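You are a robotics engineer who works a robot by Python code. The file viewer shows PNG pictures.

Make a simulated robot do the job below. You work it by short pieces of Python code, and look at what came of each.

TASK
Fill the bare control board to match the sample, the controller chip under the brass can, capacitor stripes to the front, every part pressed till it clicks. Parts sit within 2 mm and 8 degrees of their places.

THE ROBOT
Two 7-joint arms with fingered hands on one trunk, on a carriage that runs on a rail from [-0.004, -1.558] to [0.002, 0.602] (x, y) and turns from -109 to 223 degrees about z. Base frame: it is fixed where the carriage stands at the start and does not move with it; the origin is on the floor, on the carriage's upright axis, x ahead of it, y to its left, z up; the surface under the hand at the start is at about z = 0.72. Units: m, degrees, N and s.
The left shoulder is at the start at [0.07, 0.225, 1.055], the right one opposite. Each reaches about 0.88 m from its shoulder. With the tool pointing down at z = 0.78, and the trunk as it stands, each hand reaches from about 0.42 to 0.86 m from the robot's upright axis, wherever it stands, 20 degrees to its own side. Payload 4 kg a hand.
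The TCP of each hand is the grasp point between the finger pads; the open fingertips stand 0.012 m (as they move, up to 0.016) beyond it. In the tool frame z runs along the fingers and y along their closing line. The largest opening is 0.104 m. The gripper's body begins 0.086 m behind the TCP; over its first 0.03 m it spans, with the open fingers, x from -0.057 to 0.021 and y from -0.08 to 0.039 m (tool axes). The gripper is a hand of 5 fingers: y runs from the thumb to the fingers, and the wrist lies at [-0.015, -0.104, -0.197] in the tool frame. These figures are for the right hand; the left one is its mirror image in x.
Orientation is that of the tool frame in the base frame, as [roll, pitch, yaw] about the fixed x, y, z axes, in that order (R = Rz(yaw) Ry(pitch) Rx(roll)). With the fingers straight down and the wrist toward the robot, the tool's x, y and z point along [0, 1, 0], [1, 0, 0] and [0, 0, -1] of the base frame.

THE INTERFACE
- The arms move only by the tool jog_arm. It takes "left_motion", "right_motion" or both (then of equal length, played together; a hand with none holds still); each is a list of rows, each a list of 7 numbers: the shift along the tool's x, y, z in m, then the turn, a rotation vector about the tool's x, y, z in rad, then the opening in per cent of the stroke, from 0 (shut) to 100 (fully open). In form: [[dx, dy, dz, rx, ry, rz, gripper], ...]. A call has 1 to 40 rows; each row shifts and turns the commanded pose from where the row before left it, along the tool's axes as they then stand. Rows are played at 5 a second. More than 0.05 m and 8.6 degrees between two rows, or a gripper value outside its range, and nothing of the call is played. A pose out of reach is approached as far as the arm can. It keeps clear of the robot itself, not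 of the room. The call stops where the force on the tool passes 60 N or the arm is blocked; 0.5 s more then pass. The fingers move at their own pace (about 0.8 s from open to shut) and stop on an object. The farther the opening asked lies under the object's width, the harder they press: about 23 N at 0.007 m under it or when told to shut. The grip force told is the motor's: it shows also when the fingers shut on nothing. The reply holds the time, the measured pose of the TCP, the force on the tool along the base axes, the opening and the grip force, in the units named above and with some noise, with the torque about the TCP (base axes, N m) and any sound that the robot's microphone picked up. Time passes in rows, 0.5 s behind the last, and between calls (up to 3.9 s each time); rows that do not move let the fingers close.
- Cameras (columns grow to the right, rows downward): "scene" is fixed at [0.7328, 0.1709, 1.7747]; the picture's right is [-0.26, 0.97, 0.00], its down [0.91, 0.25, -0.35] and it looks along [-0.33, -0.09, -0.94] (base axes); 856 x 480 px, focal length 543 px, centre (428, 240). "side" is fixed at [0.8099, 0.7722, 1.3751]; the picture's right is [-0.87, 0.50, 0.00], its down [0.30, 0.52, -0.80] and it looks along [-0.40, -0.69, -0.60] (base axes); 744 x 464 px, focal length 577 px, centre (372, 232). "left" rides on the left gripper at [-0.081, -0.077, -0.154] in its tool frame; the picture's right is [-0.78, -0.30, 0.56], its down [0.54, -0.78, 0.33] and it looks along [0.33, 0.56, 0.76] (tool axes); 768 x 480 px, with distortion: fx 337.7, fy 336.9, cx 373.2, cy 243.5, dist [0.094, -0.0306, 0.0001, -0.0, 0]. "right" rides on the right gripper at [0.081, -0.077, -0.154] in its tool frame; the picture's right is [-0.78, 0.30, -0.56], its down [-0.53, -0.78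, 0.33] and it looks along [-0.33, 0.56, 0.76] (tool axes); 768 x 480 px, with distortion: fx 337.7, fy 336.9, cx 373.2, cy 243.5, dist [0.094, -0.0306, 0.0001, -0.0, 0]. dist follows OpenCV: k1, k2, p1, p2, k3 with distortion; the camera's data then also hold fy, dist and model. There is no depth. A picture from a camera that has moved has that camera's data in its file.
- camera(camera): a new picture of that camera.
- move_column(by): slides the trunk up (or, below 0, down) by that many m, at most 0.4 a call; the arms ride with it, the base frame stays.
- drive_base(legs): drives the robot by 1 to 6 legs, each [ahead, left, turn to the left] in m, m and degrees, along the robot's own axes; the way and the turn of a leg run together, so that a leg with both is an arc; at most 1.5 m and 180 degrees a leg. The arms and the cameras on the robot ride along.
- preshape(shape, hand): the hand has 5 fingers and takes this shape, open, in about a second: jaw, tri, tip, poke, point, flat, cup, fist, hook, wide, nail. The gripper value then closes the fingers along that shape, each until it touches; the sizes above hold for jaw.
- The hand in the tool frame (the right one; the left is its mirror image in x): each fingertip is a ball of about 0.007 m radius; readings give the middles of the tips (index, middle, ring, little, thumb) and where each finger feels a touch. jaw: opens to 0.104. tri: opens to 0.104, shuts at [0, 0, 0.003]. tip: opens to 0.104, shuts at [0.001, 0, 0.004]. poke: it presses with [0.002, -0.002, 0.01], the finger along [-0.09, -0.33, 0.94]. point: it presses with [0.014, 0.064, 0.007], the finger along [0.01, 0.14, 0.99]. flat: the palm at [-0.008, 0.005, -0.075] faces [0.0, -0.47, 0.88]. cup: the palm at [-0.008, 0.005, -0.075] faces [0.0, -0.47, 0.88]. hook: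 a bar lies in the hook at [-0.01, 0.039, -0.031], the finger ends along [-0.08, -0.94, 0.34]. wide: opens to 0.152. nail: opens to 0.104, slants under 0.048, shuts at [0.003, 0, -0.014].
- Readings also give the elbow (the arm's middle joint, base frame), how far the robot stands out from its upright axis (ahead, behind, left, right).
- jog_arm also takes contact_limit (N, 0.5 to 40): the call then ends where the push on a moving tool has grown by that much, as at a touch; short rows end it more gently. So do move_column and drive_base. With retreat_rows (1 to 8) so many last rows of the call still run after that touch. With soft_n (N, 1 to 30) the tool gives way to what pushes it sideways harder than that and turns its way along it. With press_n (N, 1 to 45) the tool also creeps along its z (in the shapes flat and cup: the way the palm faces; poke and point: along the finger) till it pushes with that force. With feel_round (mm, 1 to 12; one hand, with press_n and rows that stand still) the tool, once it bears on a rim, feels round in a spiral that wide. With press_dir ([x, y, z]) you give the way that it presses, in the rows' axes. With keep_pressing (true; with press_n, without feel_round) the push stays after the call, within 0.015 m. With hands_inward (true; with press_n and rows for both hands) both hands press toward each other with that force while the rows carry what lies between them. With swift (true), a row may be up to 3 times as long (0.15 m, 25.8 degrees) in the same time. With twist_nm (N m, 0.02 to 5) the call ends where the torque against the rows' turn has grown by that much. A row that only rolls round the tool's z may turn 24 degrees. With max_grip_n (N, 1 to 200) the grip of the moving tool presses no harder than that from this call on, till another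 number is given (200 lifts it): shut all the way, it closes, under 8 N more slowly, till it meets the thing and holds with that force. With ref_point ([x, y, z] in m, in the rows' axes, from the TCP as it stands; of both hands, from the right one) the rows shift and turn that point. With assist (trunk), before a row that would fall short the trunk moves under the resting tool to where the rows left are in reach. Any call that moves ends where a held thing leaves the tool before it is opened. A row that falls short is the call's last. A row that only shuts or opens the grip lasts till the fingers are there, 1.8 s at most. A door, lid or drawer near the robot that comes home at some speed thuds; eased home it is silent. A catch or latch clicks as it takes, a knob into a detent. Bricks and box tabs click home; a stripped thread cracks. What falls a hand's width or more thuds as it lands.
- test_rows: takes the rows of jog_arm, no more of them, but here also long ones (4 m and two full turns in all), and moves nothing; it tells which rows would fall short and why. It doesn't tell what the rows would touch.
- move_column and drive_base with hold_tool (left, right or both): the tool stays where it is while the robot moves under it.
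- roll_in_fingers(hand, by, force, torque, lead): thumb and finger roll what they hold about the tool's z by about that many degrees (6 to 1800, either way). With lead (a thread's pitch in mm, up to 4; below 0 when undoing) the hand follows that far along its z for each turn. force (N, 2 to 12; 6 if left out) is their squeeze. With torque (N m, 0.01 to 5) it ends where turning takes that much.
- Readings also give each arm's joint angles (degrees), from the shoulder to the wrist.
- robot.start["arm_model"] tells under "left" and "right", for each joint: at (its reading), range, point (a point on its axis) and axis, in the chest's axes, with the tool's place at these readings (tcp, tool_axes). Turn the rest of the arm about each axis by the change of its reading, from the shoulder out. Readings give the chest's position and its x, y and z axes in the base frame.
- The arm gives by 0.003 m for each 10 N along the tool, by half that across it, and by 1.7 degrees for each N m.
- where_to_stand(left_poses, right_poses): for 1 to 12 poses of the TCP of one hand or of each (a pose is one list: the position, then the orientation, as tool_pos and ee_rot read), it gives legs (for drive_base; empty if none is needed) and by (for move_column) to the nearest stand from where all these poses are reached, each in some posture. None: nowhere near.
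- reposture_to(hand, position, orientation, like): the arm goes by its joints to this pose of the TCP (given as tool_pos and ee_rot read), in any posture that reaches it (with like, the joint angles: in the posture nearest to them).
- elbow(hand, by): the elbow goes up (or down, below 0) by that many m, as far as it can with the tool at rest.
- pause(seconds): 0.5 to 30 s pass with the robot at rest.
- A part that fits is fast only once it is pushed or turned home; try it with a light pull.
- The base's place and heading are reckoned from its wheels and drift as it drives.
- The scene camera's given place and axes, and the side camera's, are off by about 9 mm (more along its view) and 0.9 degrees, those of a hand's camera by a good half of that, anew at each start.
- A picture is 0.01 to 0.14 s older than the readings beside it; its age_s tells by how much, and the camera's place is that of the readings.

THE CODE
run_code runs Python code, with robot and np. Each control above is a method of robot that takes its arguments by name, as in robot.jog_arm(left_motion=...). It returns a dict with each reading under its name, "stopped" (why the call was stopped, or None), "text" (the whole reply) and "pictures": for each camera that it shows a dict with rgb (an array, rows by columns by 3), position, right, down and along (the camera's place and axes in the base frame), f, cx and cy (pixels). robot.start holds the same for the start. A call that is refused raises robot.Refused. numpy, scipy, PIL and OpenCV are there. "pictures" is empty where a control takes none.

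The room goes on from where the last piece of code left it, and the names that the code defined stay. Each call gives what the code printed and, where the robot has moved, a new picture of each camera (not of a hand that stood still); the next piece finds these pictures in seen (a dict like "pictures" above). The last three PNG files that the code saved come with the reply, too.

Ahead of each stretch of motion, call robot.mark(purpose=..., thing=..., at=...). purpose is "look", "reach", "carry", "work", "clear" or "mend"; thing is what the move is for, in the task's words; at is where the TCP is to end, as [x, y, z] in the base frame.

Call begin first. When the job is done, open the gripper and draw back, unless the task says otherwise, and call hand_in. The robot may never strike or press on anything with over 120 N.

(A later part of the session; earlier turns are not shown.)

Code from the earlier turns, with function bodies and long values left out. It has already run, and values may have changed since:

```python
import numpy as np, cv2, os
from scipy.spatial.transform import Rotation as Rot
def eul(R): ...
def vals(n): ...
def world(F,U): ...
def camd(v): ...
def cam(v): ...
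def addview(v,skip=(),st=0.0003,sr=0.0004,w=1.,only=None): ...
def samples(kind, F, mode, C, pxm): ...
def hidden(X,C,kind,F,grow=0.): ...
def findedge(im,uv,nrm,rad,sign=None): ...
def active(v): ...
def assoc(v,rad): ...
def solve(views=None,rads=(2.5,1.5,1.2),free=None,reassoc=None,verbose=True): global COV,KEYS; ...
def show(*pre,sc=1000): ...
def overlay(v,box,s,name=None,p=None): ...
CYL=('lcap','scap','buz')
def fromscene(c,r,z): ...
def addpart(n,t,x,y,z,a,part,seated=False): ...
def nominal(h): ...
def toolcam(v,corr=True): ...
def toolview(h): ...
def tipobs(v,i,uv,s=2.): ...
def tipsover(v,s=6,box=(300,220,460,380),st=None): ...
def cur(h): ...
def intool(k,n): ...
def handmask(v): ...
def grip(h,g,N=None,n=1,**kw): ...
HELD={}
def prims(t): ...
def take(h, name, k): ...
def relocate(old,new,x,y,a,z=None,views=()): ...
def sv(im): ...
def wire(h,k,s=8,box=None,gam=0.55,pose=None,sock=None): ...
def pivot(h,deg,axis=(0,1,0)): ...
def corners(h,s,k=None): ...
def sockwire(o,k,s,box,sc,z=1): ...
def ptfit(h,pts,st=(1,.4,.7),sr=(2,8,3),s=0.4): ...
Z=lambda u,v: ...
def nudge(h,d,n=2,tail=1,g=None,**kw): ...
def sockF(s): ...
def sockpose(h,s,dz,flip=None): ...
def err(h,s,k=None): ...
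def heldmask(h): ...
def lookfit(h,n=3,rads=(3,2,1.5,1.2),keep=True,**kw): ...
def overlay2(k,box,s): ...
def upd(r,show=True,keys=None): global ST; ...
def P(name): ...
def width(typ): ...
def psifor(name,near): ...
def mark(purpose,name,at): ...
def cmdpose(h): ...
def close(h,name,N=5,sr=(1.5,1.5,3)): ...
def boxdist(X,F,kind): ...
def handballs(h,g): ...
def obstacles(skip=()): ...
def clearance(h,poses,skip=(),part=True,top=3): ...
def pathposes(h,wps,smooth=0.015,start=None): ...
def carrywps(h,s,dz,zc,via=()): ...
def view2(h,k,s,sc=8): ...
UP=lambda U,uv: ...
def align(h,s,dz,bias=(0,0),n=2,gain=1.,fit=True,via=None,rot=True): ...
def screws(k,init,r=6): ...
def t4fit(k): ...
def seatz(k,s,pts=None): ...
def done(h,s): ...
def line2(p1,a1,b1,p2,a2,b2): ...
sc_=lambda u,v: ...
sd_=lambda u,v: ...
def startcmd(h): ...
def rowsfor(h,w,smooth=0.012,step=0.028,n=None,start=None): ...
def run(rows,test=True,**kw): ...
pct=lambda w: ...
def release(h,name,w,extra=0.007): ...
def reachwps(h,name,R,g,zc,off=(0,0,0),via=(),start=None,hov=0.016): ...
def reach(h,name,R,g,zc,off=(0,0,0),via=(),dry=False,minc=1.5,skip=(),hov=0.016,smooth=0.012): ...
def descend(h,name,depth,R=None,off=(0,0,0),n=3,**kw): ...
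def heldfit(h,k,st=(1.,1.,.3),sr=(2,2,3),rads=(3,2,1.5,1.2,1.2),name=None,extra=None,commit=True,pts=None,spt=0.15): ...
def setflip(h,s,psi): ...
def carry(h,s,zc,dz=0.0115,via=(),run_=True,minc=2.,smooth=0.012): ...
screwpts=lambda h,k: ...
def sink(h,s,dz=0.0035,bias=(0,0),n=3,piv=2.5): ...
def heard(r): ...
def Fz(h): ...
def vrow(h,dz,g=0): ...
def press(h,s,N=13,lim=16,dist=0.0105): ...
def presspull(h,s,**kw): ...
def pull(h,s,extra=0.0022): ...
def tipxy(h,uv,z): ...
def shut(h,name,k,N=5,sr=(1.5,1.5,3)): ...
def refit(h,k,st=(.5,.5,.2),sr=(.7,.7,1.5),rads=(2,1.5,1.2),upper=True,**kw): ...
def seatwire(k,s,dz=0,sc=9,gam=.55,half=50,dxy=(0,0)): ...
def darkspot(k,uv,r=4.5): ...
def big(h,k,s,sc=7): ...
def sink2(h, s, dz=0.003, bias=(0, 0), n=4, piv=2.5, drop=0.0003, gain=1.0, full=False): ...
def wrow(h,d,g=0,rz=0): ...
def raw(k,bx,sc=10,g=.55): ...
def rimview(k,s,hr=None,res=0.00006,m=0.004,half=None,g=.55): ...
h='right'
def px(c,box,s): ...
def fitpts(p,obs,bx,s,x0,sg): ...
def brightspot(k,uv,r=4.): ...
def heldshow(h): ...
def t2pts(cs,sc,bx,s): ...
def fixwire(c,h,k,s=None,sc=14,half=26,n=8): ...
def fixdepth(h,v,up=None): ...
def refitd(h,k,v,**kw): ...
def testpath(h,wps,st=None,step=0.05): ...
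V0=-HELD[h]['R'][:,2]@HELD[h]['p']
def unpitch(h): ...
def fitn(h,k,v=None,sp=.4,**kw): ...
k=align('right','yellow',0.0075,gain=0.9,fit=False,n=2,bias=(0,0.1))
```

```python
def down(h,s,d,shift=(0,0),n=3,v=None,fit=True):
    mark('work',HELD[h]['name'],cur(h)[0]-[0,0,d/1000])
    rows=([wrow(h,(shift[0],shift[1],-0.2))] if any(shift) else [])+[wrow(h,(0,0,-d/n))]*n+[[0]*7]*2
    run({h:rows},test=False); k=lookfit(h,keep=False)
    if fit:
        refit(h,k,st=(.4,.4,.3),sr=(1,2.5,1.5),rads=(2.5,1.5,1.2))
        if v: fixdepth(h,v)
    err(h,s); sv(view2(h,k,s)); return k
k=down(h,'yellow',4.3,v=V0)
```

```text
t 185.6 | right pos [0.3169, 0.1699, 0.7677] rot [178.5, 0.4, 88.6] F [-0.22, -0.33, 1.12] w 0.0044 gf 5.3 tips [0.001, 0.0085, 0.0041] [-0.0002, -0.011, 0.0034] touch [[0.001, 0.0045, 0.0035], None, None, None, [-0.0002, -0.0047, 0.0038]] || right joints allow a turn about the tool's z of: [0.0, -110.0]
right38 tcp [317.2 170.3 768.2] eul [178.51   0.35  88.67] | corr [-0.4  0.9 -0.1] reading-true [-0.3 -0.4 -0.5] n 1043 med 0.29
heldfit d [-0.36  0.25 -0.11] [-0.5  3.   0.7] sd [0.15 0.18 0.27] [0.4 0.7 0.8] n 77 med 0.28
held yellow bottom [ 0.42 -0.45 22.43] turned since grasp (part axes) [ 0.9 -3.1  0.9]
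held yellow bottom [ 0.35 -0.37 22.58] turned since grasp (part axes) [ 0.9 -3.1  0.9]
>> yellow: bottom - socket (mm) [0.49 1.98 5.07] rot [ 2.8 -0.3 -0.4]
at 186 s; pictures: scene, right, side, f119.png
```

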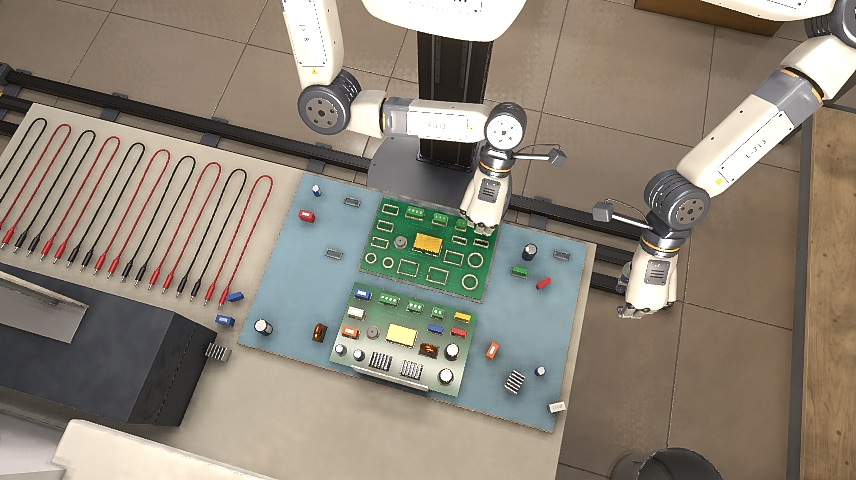

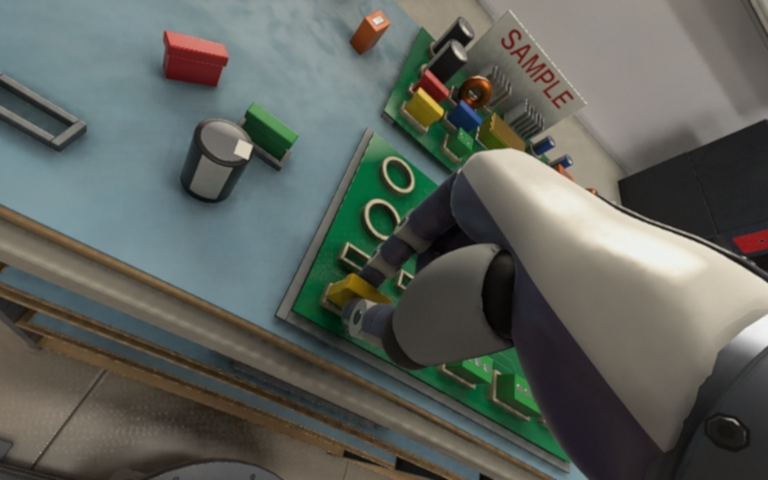

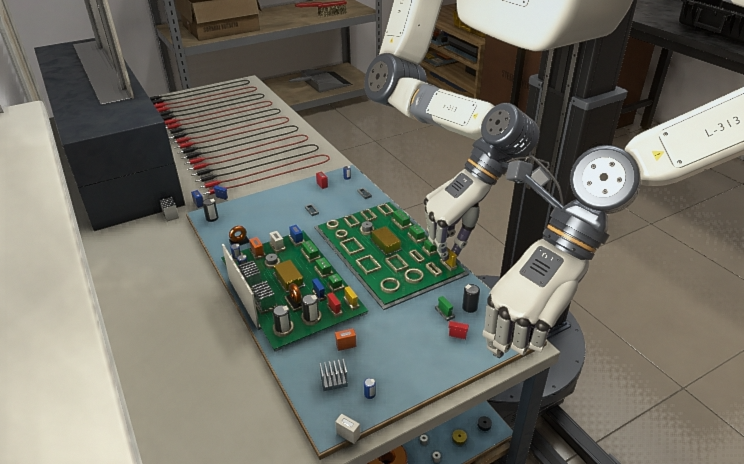

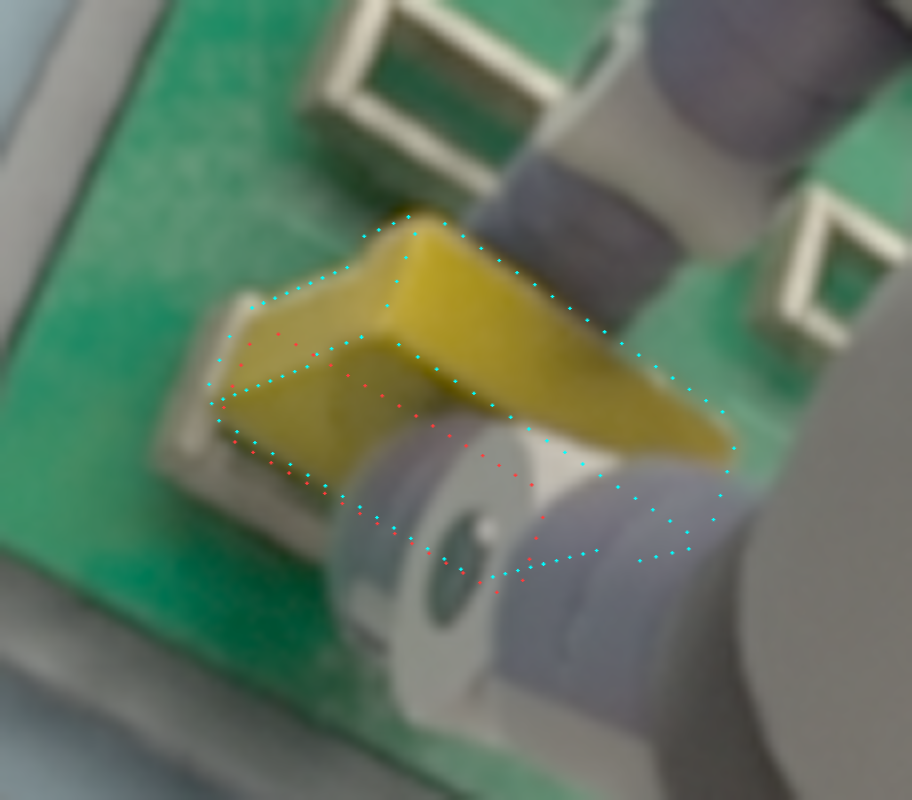

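```python
heldfit(h,k,st=(.4,.4,.3),sr=(1,4,1.5),rads=(2.5,1.5,1.2)); fixdepth(h,V0); err(h,'yellow')
def slide(h,s,d,v=None,n=2,dz=0):
    run({h:[wrow(h,(d[0]/n,d[1]/n,dz/n))]*n+[[0]*7]*3},test=False); k=lookfit(h,keep=False)
    refit(h,k,st=(.4,.4,.3),sr=(1,4,1.5),rads=(3,2.5,1.5,1.2))
    if v: fixdepth(h,v)
    err(h,s); sv(view2(h,k,s)); sv(rimview(k,s,res=0.00006)); return k
k=slide(h,'yellow',(-0.1,-1.9),V0); sv(fixwire('side',h,k,'yellow'))
```

```text
heldfit d [-0.07 -0.14  0.03] [ 0.1  3.2 -0.1] sd [0.15 0.17 0.27] [0.4 0.6 0.7] n 85 med 0.21
held yellow bottom [ 1.34 -0.53 22.56] turned since grasp (part axes) [ 1.  -6.3  1. ]
held yellow bottom [ 1.35 -0.54 22.55] turned since grasp (part axes) [ 1.  -6.3  1. ]
>> yellow: bottom - socket (mm) [0.35 2.98 5.09] rot [ 5.9 -0.3 -0.2]
t 186.7 | right pos [0.3162, 0.1685, 0.7668] rot [178.5, 0.4, 88.6] F [0.29, -0.08, 0.62] w 0.0044 gf 5.2 tips [0.001, 0.0085, 0.0041] [-0.0002, -0.011, 0.0034] touch [[0.0012, 0.0034, 0.0043], None, None, None, [-0.0003, -0.0059, 0.0034]] || right joints allow a turn about the tool's z of: [0.0, -110.0]
right39 tcp [316.5 168.5 767.2] eul [178.45   0.29  88.66] | corr [ 0.6 -0.9  0.3] reading-true [-0.3  0.  -0.4] n 1042 med 0.28
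heldfit d [-0.03 -0.16  0.04] [-0.6  5.2  0. ] sd [0.15 0.17 0.27] [0.4 0.7 0.6] n 83 med 0.23
held yellow bottom [ 3.04 -0.49 22.39] turned since grasp (part axes) [  0.3 -11.5   1.1]
held yellow bottom [ 3.03 -0.48 22.41] turned since grasp (part axes) [  0.3 -11.5   1.1]
>> yellow: bottom - socket (mm) [-0.17  2.81  4.24] rot [11.2 -1.1 -0.1]
at 187 s; pictures: scene, side, f120.png, f121.png, f122.png
```

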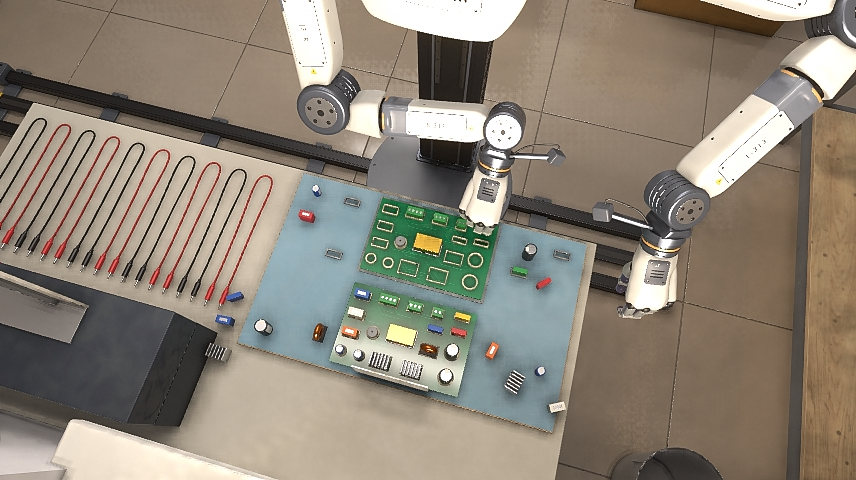

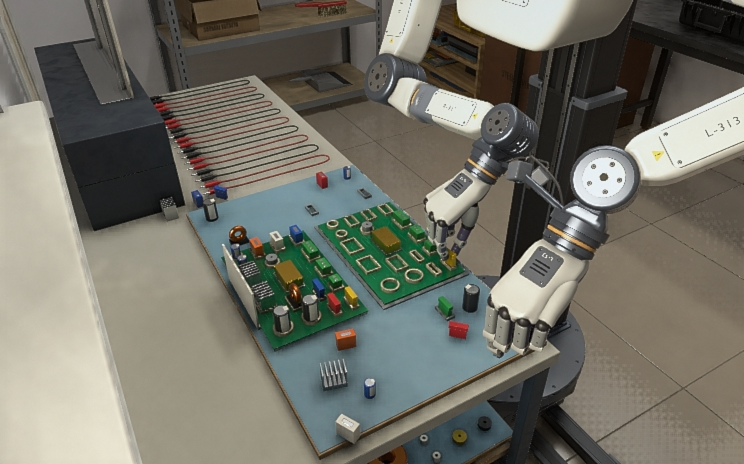

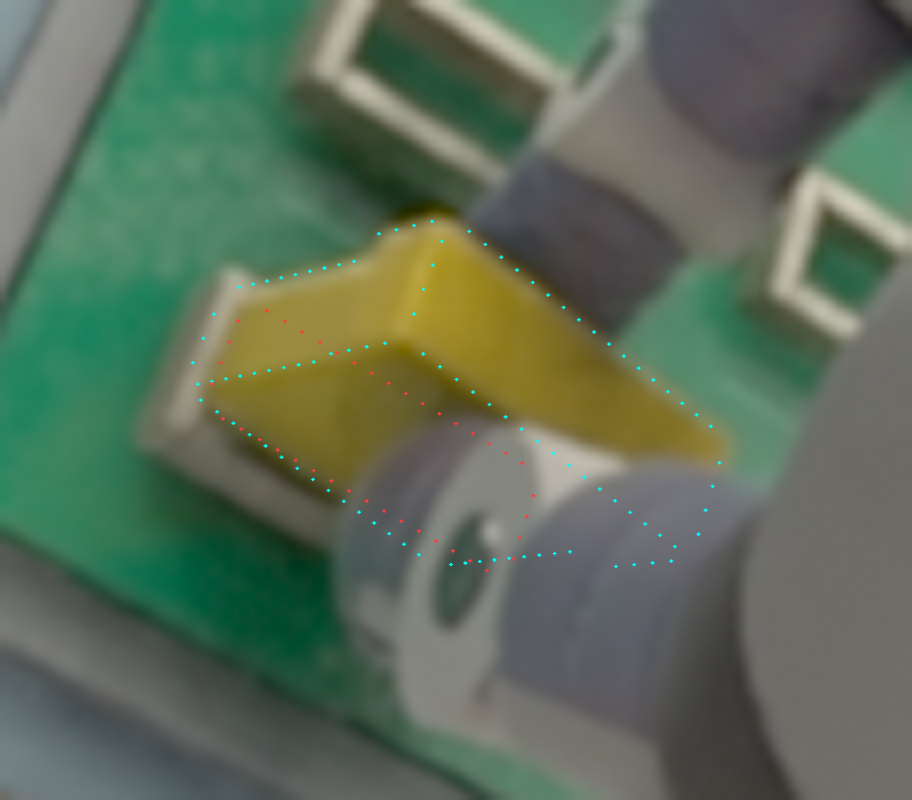

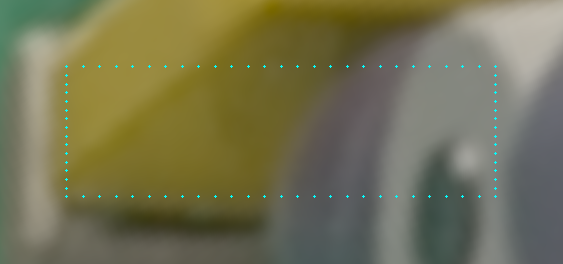

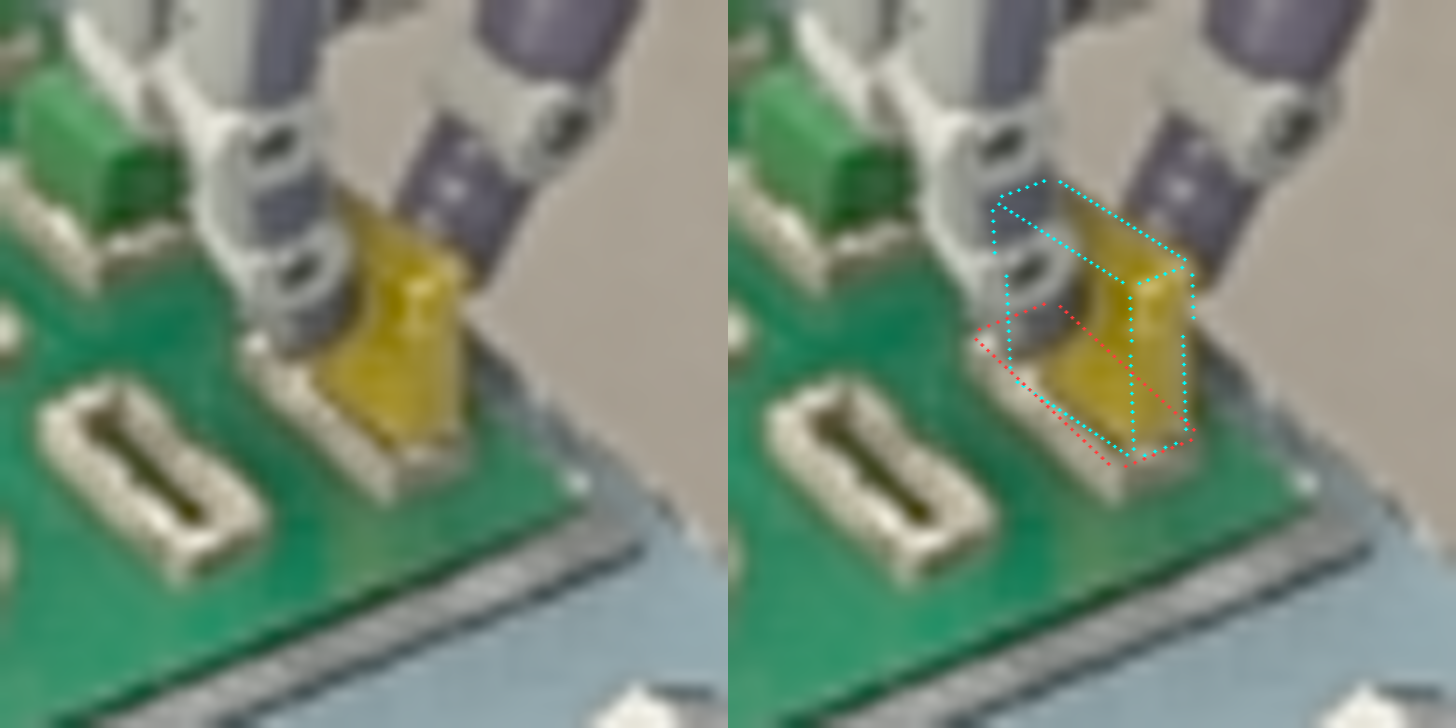

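```python
def tiltpose(h,s,dz,tx=0,dxy=(0,0),ty=0):
    H=HELD[h]; F=sockF(s); Rp=Rot.from_euler('xy',[tx,ty],degrees=True).as_matrix()@Rot.from_euler('z',F[3]+np.radians(H.get('flip',0))).as_matrix(); R=Rp@H['R'].T
    return F[:3]+[dxy[0]/1000,dxy[1]/1000,dz]-R@H['p'],R
t,R0=cur(h); p,R=tiltpose(h,'yellow',0.0061,6.5,(0,-0.4)); print(t,p,eul(R))
mark('mend','yellow',p)
rows=rowsfor(h,[(t+[0,0,0.0018],R0,0),(p,R,0)],0.0002,n=3)+[[0]*7]*2
print(robot.test_rows(right_motion=rows)['text'][:200])
run({h:rows}); k=lookfit(h,keep=False); refit(h,k,st=(.4,.4,.3),sr=(1,3,1.5),rads=(3,2.5,1.5,1.2)); fixdepth(h,V0); err(h,'yellow'); sv(view2(h,k,'yellow')); sv(rimview(k,'yellow')); sv(fixwire('side',h,k,'yellow'))
```

```text
[0.31653959 0.16846682 0.76719067] [0.31714964 0.16710211 0.76921305] [179.45186405   4.99751411  88.8266469 ]
every row is in reach
right fingertips at the last pose, as now bent (base frame): [[0.326, 0.167, 0.765], [0.314, 0.163, 0.826], [0.311, 0.147, 0.835], [0.309, 0.137, 0.842], [0.306, 0.166, 0.766]]
t 188.2 | right pos [0.3157, 0.1675, 0.7699] rot [179.5, 4.9, 88.7] F [-0.12, 0.54, 0.14] w 0.0041 gf 5.4 tips [0.001, 0.0085, 0.0041] [-0.0002, -0.011, 0.0034] touch [[0.0007, 0.0038, 0.0037], None, None, None, [-0.0003, -0.0056, 0.0033]] || right joints allow a turn about the tool's z of: [0.0, -170.0]
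right40 tcp [317.6 167.4 769.3] eul [179.47   4.79  88.78] | corr [ 1.2 -0.5 -0.6] reading-true [-1.9  0.1  0.6] n 1057 med 0.28
heldfit d [-0.07 -0.24  0.07] [ 1.4 -1.5  0.2] sd [0.16 0.16 0.27] [0.4 0.7 0.6] n 77 med 0.3
held yellow bottom [ 2.48 -1.16 22.53] turned since grasp (part axes) [  1.7 -10.    0.8]
held yellow bottom [ 2.52 -1.2  22.44] turned since grasp (part axes) [  1.7 -10.    0.8]
>> yellow: bottom - socket (mm) [-0.27 -0.55  6.2 ] rot [ 5.3  1.4 -0.5]
at 188 s; pictures: scene, right, side, f123.png, f124.png, f125.png
```

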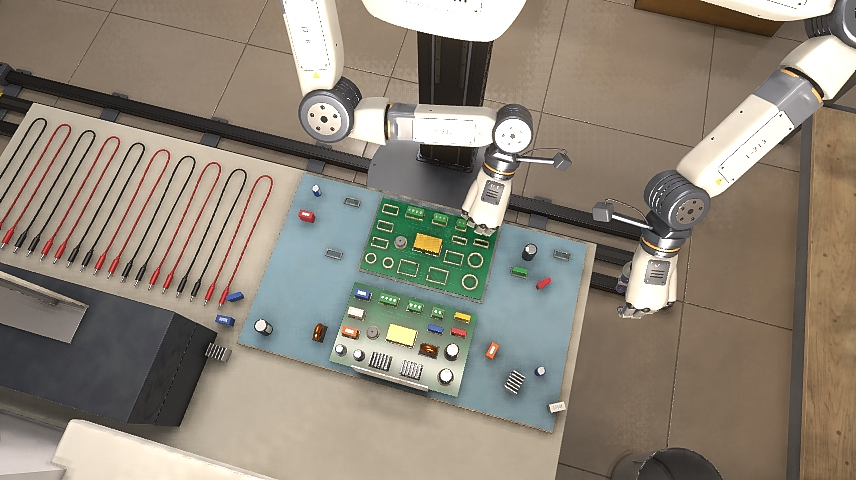

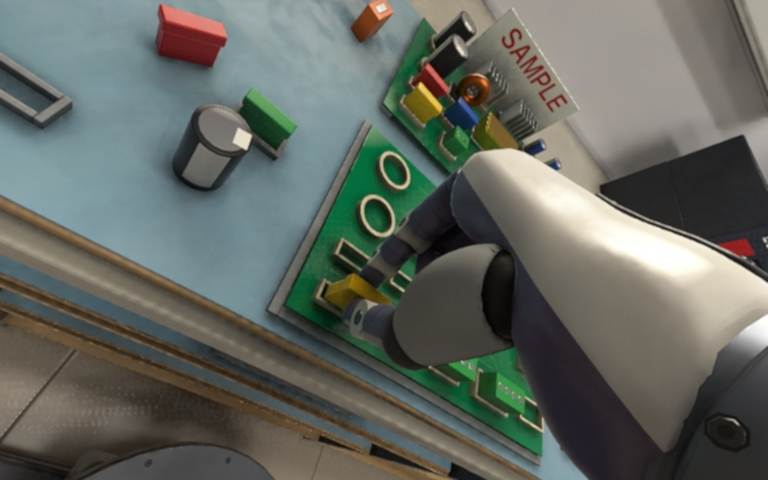

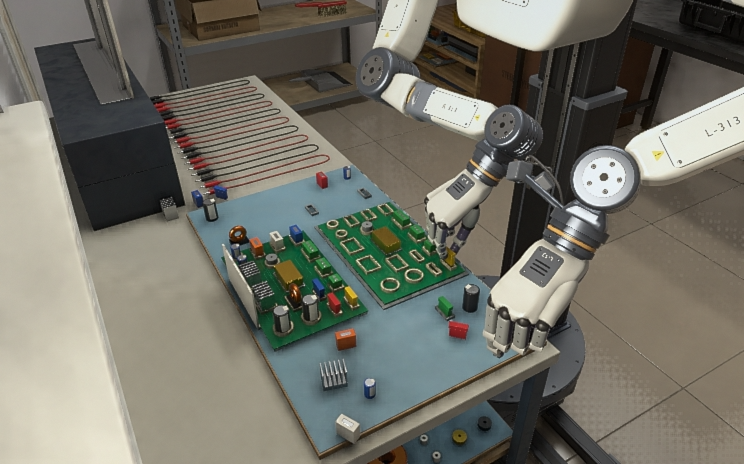

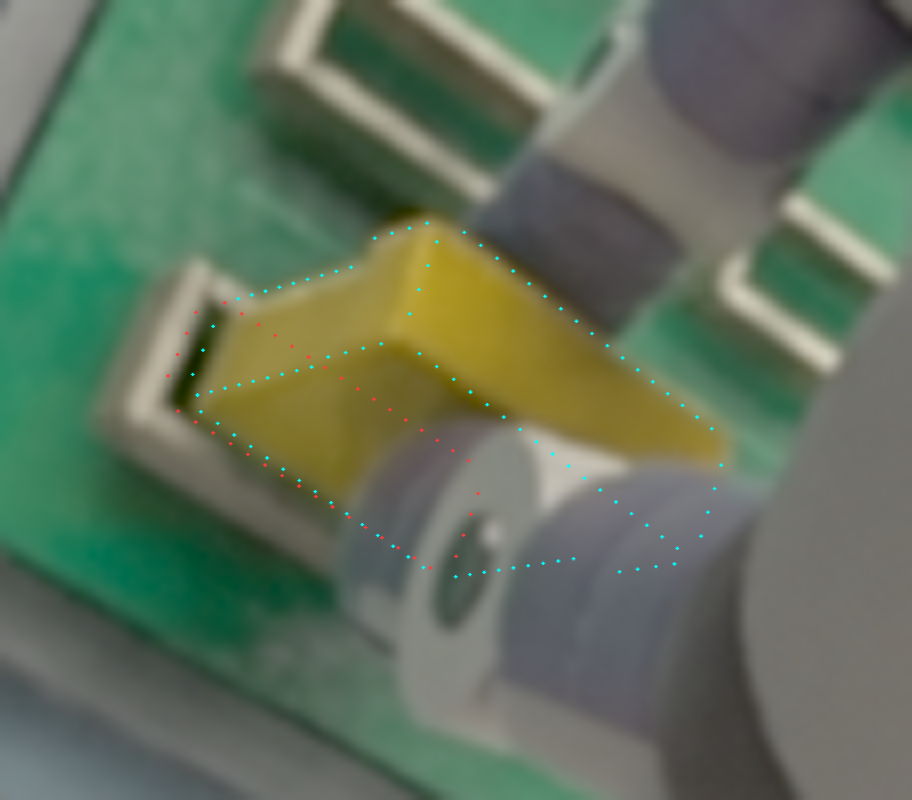

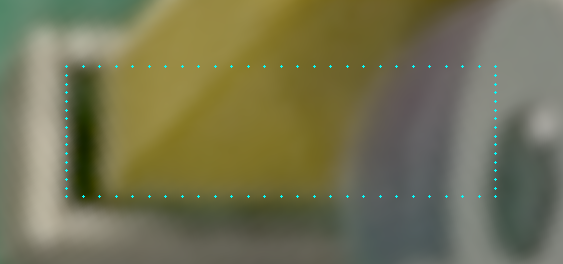

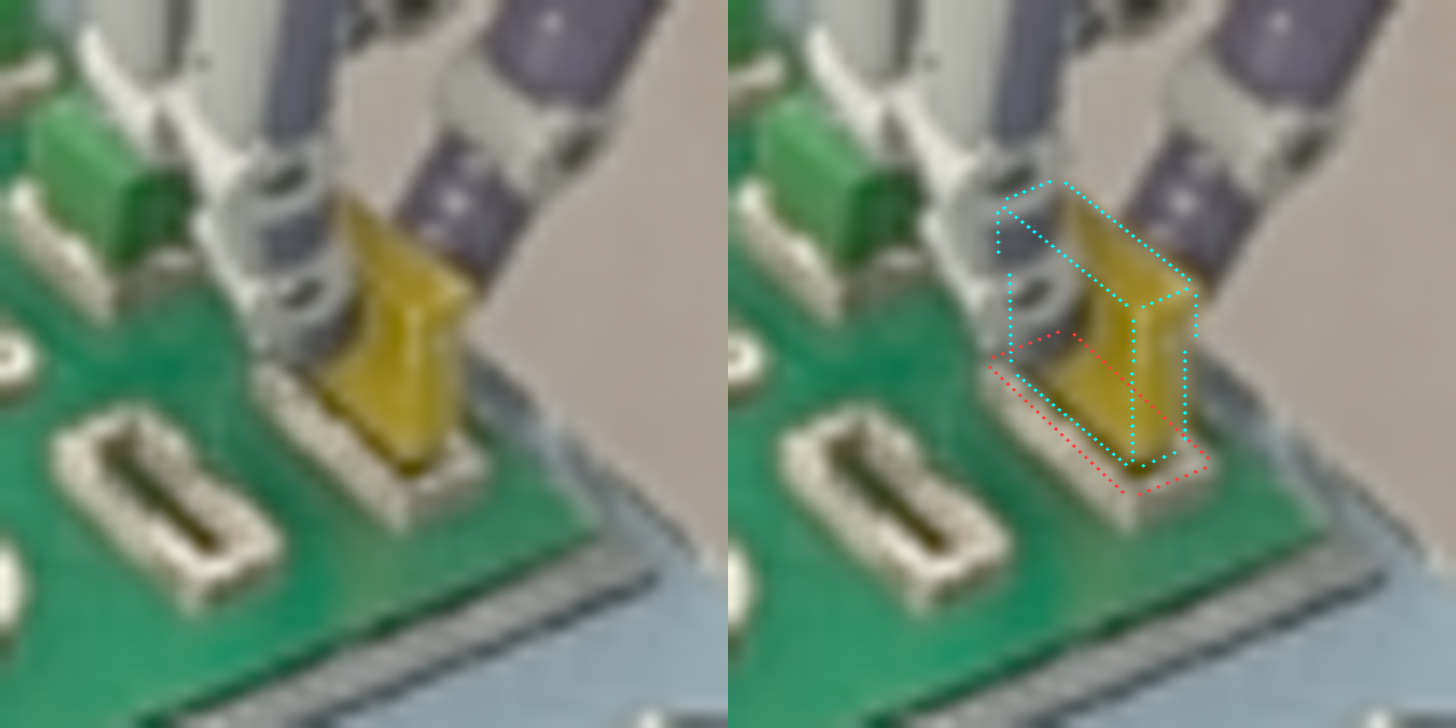

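```python
mark('work','yellow',cur(h)[0]-[0,0,0.003])
k=slide(h,'yellow',(0.1,0.3),V0,n=3,dz=-2.9); sv(fixwire('side',h,k,'yellow'))
```

```text
t 189.5 | right pos [0.3171, 0.1679, 0.7667] rot [179.5, 4.8, 88.7] F [-0.54, 3.01, 3.73] w 0.0043 gf 4.4 tips [0.001, 0.0085, 0.0041] [-0.0002, -0.011, 0.0034] touch [[0.0011, 0.0044, 0.0046], None, None, None, [0.0008, -0.0058, 0.0028]] || right joints allow a turn about the tool's z of: [0.0, -170.0]
right41 tcp [317.8 168.7 767. ] eul [179.45   4.76  88.77] | corr [ 0.  -1.2  0.5] reading-true [-0.7 -0.8 -0.3] n 1036 med 0.29
heldfit d [0.48 0.24 0.06] [-0.3 -5.6  0.4] sd [0.16 0.16 0.26] [0.5 0.7 0.5] n 78 med 0.32
held yellow bottom [ 1.15 -0.83 22.67] turned since grasp (part axes) [ 1.3 -4.4  0.3]
held yellow bottom [ 1.21 -0.9  22.52] turned since grasp (part axes) [ 1.3 -4.4  0.3]
>> yellow: bottom - socket (mm) [ 0.19 -0.57  3.91] rot [-0.3  1.  -1. ]
at 190 s; pictures: scene, side, f126.png, f127.png, f128.png
```

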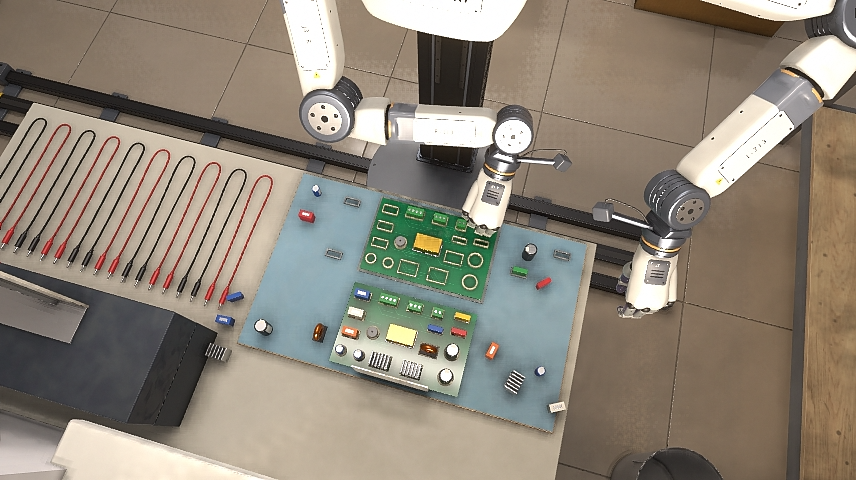

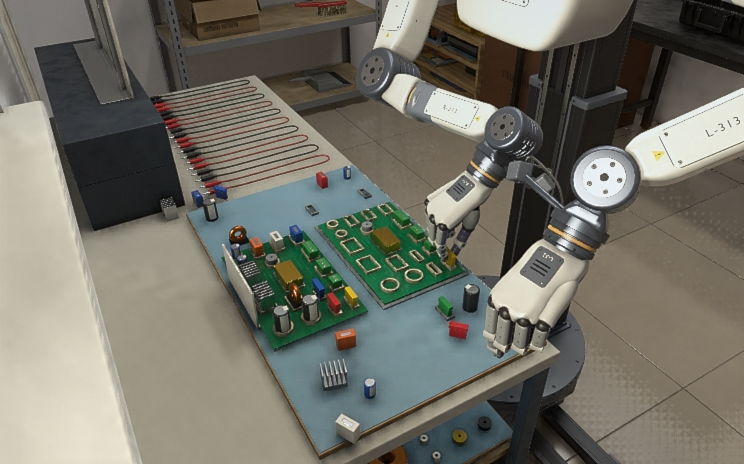

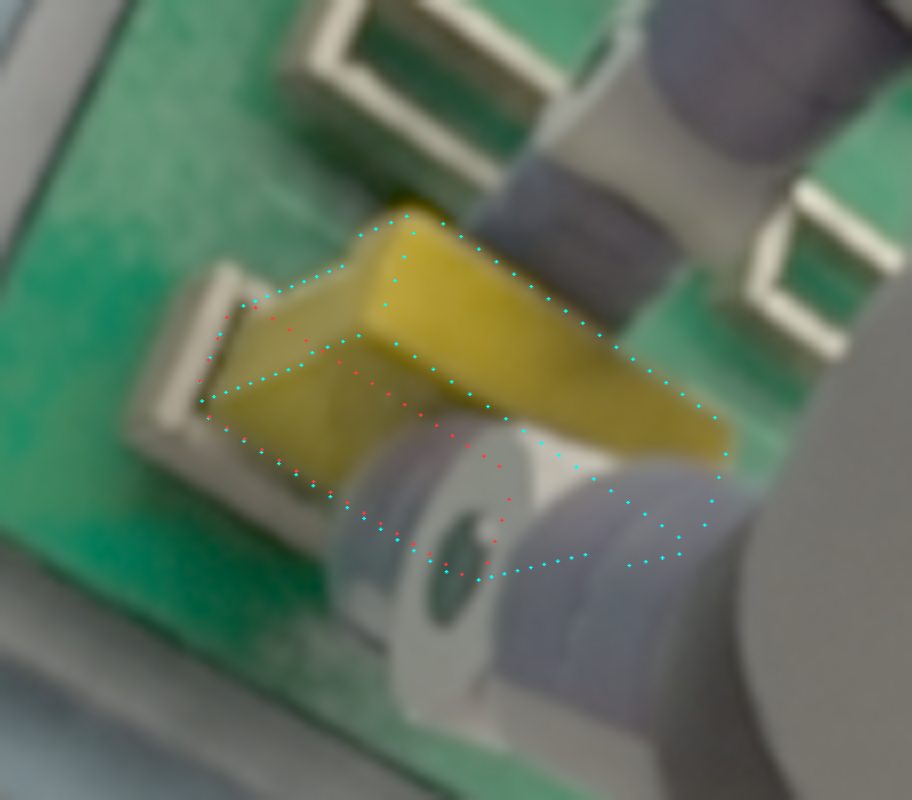

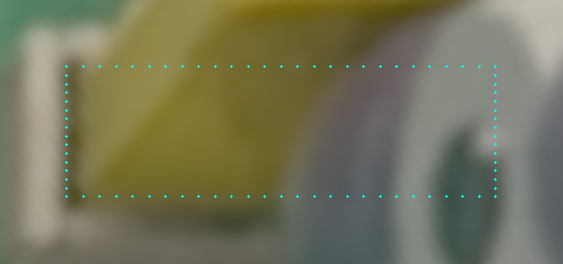

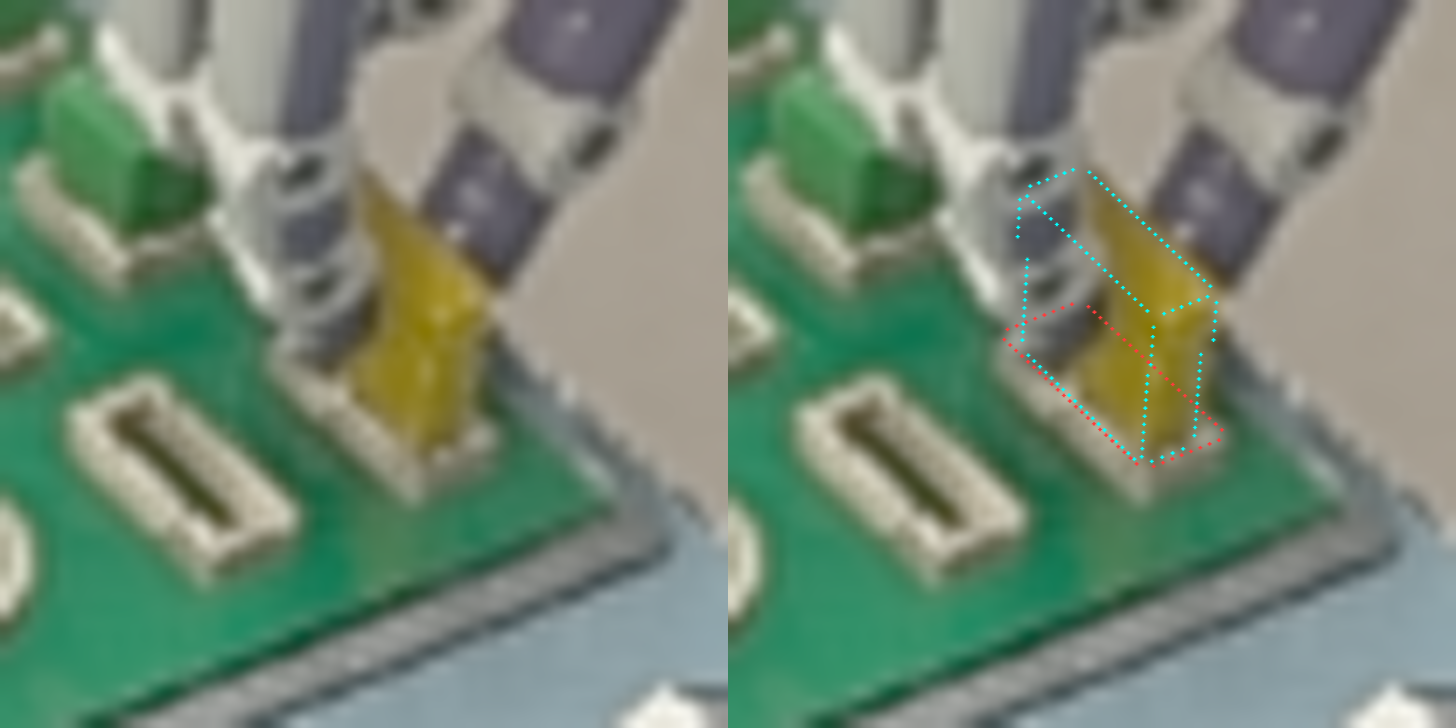

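```python
import copy
H0=copy.deepcopy(HELD[h])
for a in (-3,-7,-11):
    HELD[h]=copy.deepcopy(H0); pivot(h,a); o=heldfit(h,k,st=(.6,.4,.4),sr=(1,3,1.5),rads=(2,1.5,1.2,1.2),extra=lambda U,uv,X:X[:,2]>0.004); err(h,'yellow')
HELD[h]=copy.deepcopy(H0); pivot(h,-5); o=heldfit(h,k,st=(.6,.4,.4),sr=(1,3,1.5),rads=(2,1.5,1.2,1.2),extra=lambda U,uv,X:X[:,2]>0.004); err(h,'yellow')
sv(o); sv(view2(h,k,'yellow')); sv(np.hstack([raw(q,(310,262,400,325),7) for q in ('right37',k)]))
```

```text
heldfit d [ 0.21 -0.1   0.09] [ 0.8 -0.1  0.8] sd [0.2  0.21 0.34] [0.7 0.8 0.6] n 63 med 0.29
held yellow bottom [ 0.42 -1.26 22.64] turned since grasp (part axes) [ 2.1 -1.4 -0.6]
>> yellow: bottom - socket (mm) [-0.19 -1.36  3.85] rot [-3.4  1.8 -1.9]
heldfit d [ 0.18 -0.08  0.11] [0.7 3.3 1.2] sd [0.2  0.21 0.34] [0.7 0.8 0.7] n 62 med 0.28
held yellow bottom [ 0.19 -1.23 22.66] turned since grasp (part axes) [ 2.  -0.8 -1. ]
>> yellow: bottom - socket (mm) [-0.16 -1.6   3.85] rot [-4.   1.8 -2.3]
heldfit d [-0.04  0.47 -0.22] [-0.   4.4 -0.3] sd [0.19 0.21 0.35] [0.8 0.8 0.7] n 61 med 0.3
held yellow bottom [-1.02 -0.42 22.32] turned since grasp (part axes) [1.3 2.1 0.4]
>> yellow: bottom - socket (mm) [ 0.62 -2.78  4.3 ] rot [-6.9  1.1 -0.9]
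heldfit d [ 0.2  -0.09  0.1 ] [0.7 1.6 1. ] sd [0.2  0.21 0.34] [0.7 0.8 0.7] n 62 med 0.28
held yellow bottom [ 0.3  -1.24 22.65] turned since grasp (part axes) [ 2.1 -1.1 -0.8]
>> yellow: bottom - socket (mm) [-0.17 -1.48  3.85] rot [-3.7  1.8 -2.1]
at 190 s; pictures: f129.png, f130.png, f131.png
```

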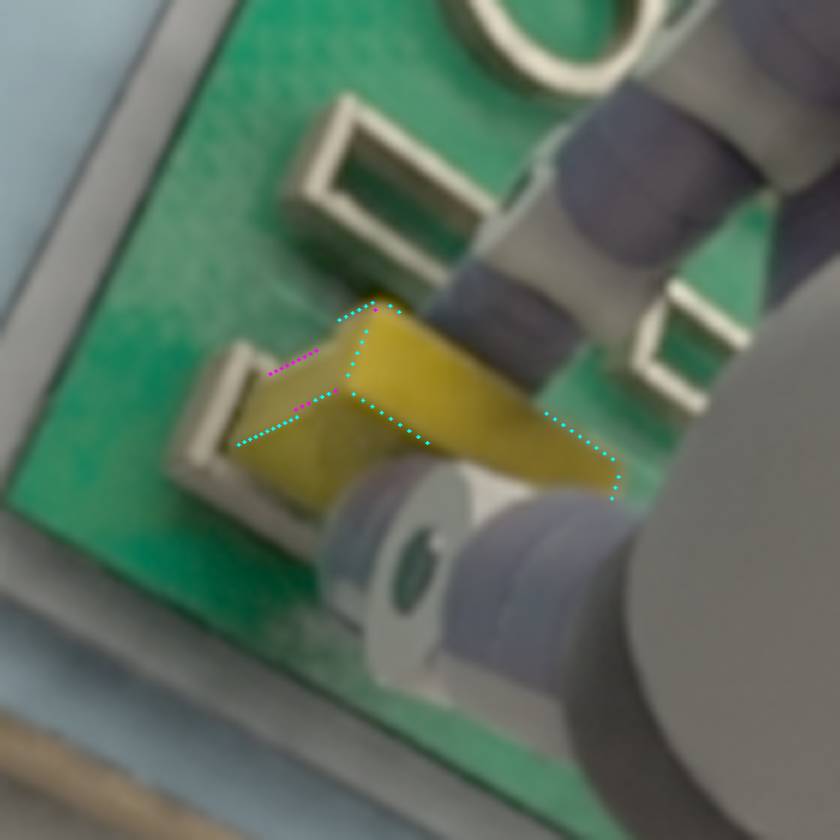

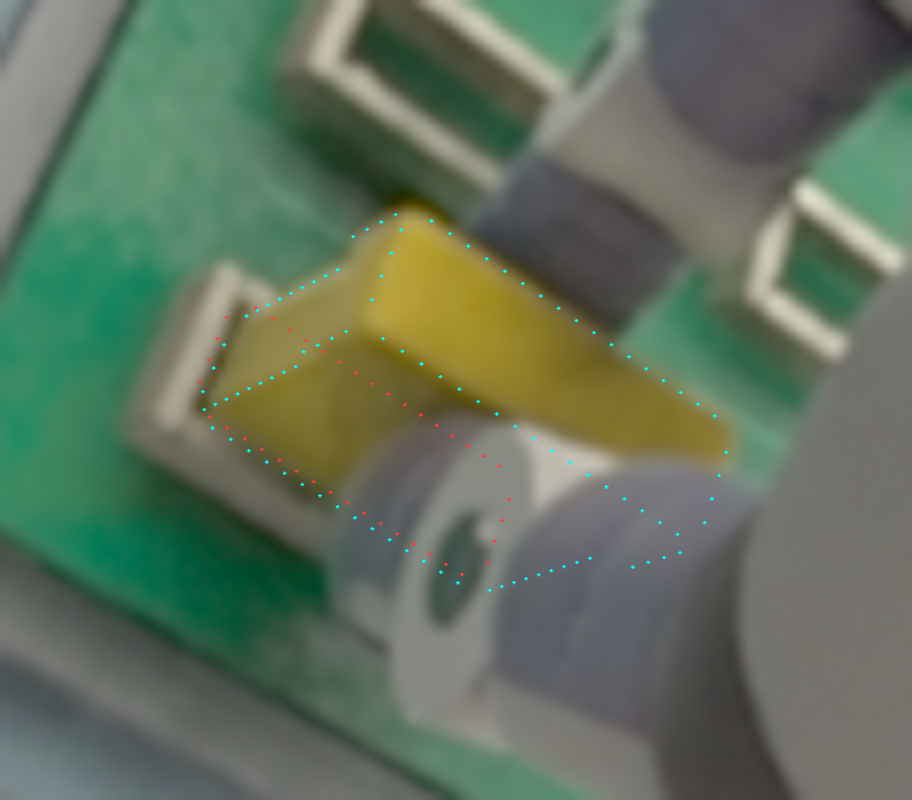

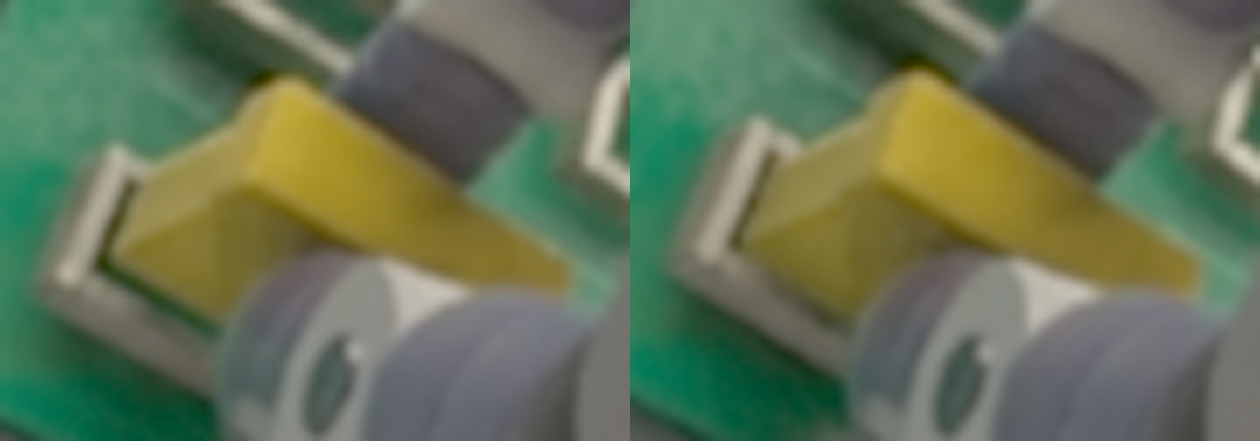

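```python
mark('mend','yellow',cur(h)[0]+[0,0.0015,0.001])
run({h:[wrow(h,(0,0.6,1.7)),wrow(h,(0,1.1,0.2)),[0]*7,[0]*7,[0]*7]},test=False); k=lookfit(h,keep=False)
UPF=lambda U,uv,X:X[:,2]>0.004
heldfit(h,k,st=(.6,.4,.4),sr=(1,3,1.5),rads=(2,1.5,1.2,1.2),extra=UPF); err(h,'yellow'); sv(view2(h,k,'yellow')); sv(rimview(k,'yellow')); sv(fixwire('side',h,k,'yellow'))
```

```text
t 190.6 | right pos [0.3165, 0.169, 0.7662] rot [179.6, 4.9, 88.7] F [0.0, 0.75, 1.26] w 0.0044 gf 4.7 tips [0.001, 0.0085, 0.0041] [-0.0002, -0.011, 0.0034] touch [[0.0014, 0.0037, 0.0039], None, None, None, [0.0, -0.0049, 0.0028]] || right joints allow a turn about the tool's z of: [0.0, -170.0]
right42 tcp [317.3 168.9 767.8] eul [179.47   4.85  88.74] | corr [ 0.7 -1.5 -0.3] reading-true [-0.8  0.1 -1.6] n 1040 med 0.29
heldfit d [-0.19 -0.19  0.09] [ 0.3  1.5 -0.8] sd [0.2  0.21 0.34] [0.7 0.8 0.7] n 61 med 0.25
held yellow bottom [ 0.59 -1.54 22.72] turned since grasp (part axes) [ 2.4 -2.5 -0. ]
>> yellow: bottom - socket (mm) [-0.92 -0.98  4.55] rot [-2.3  2.1 -1.3]
at 191 s; pictures: scene, side, f132.png, f133.png, f134.png
```

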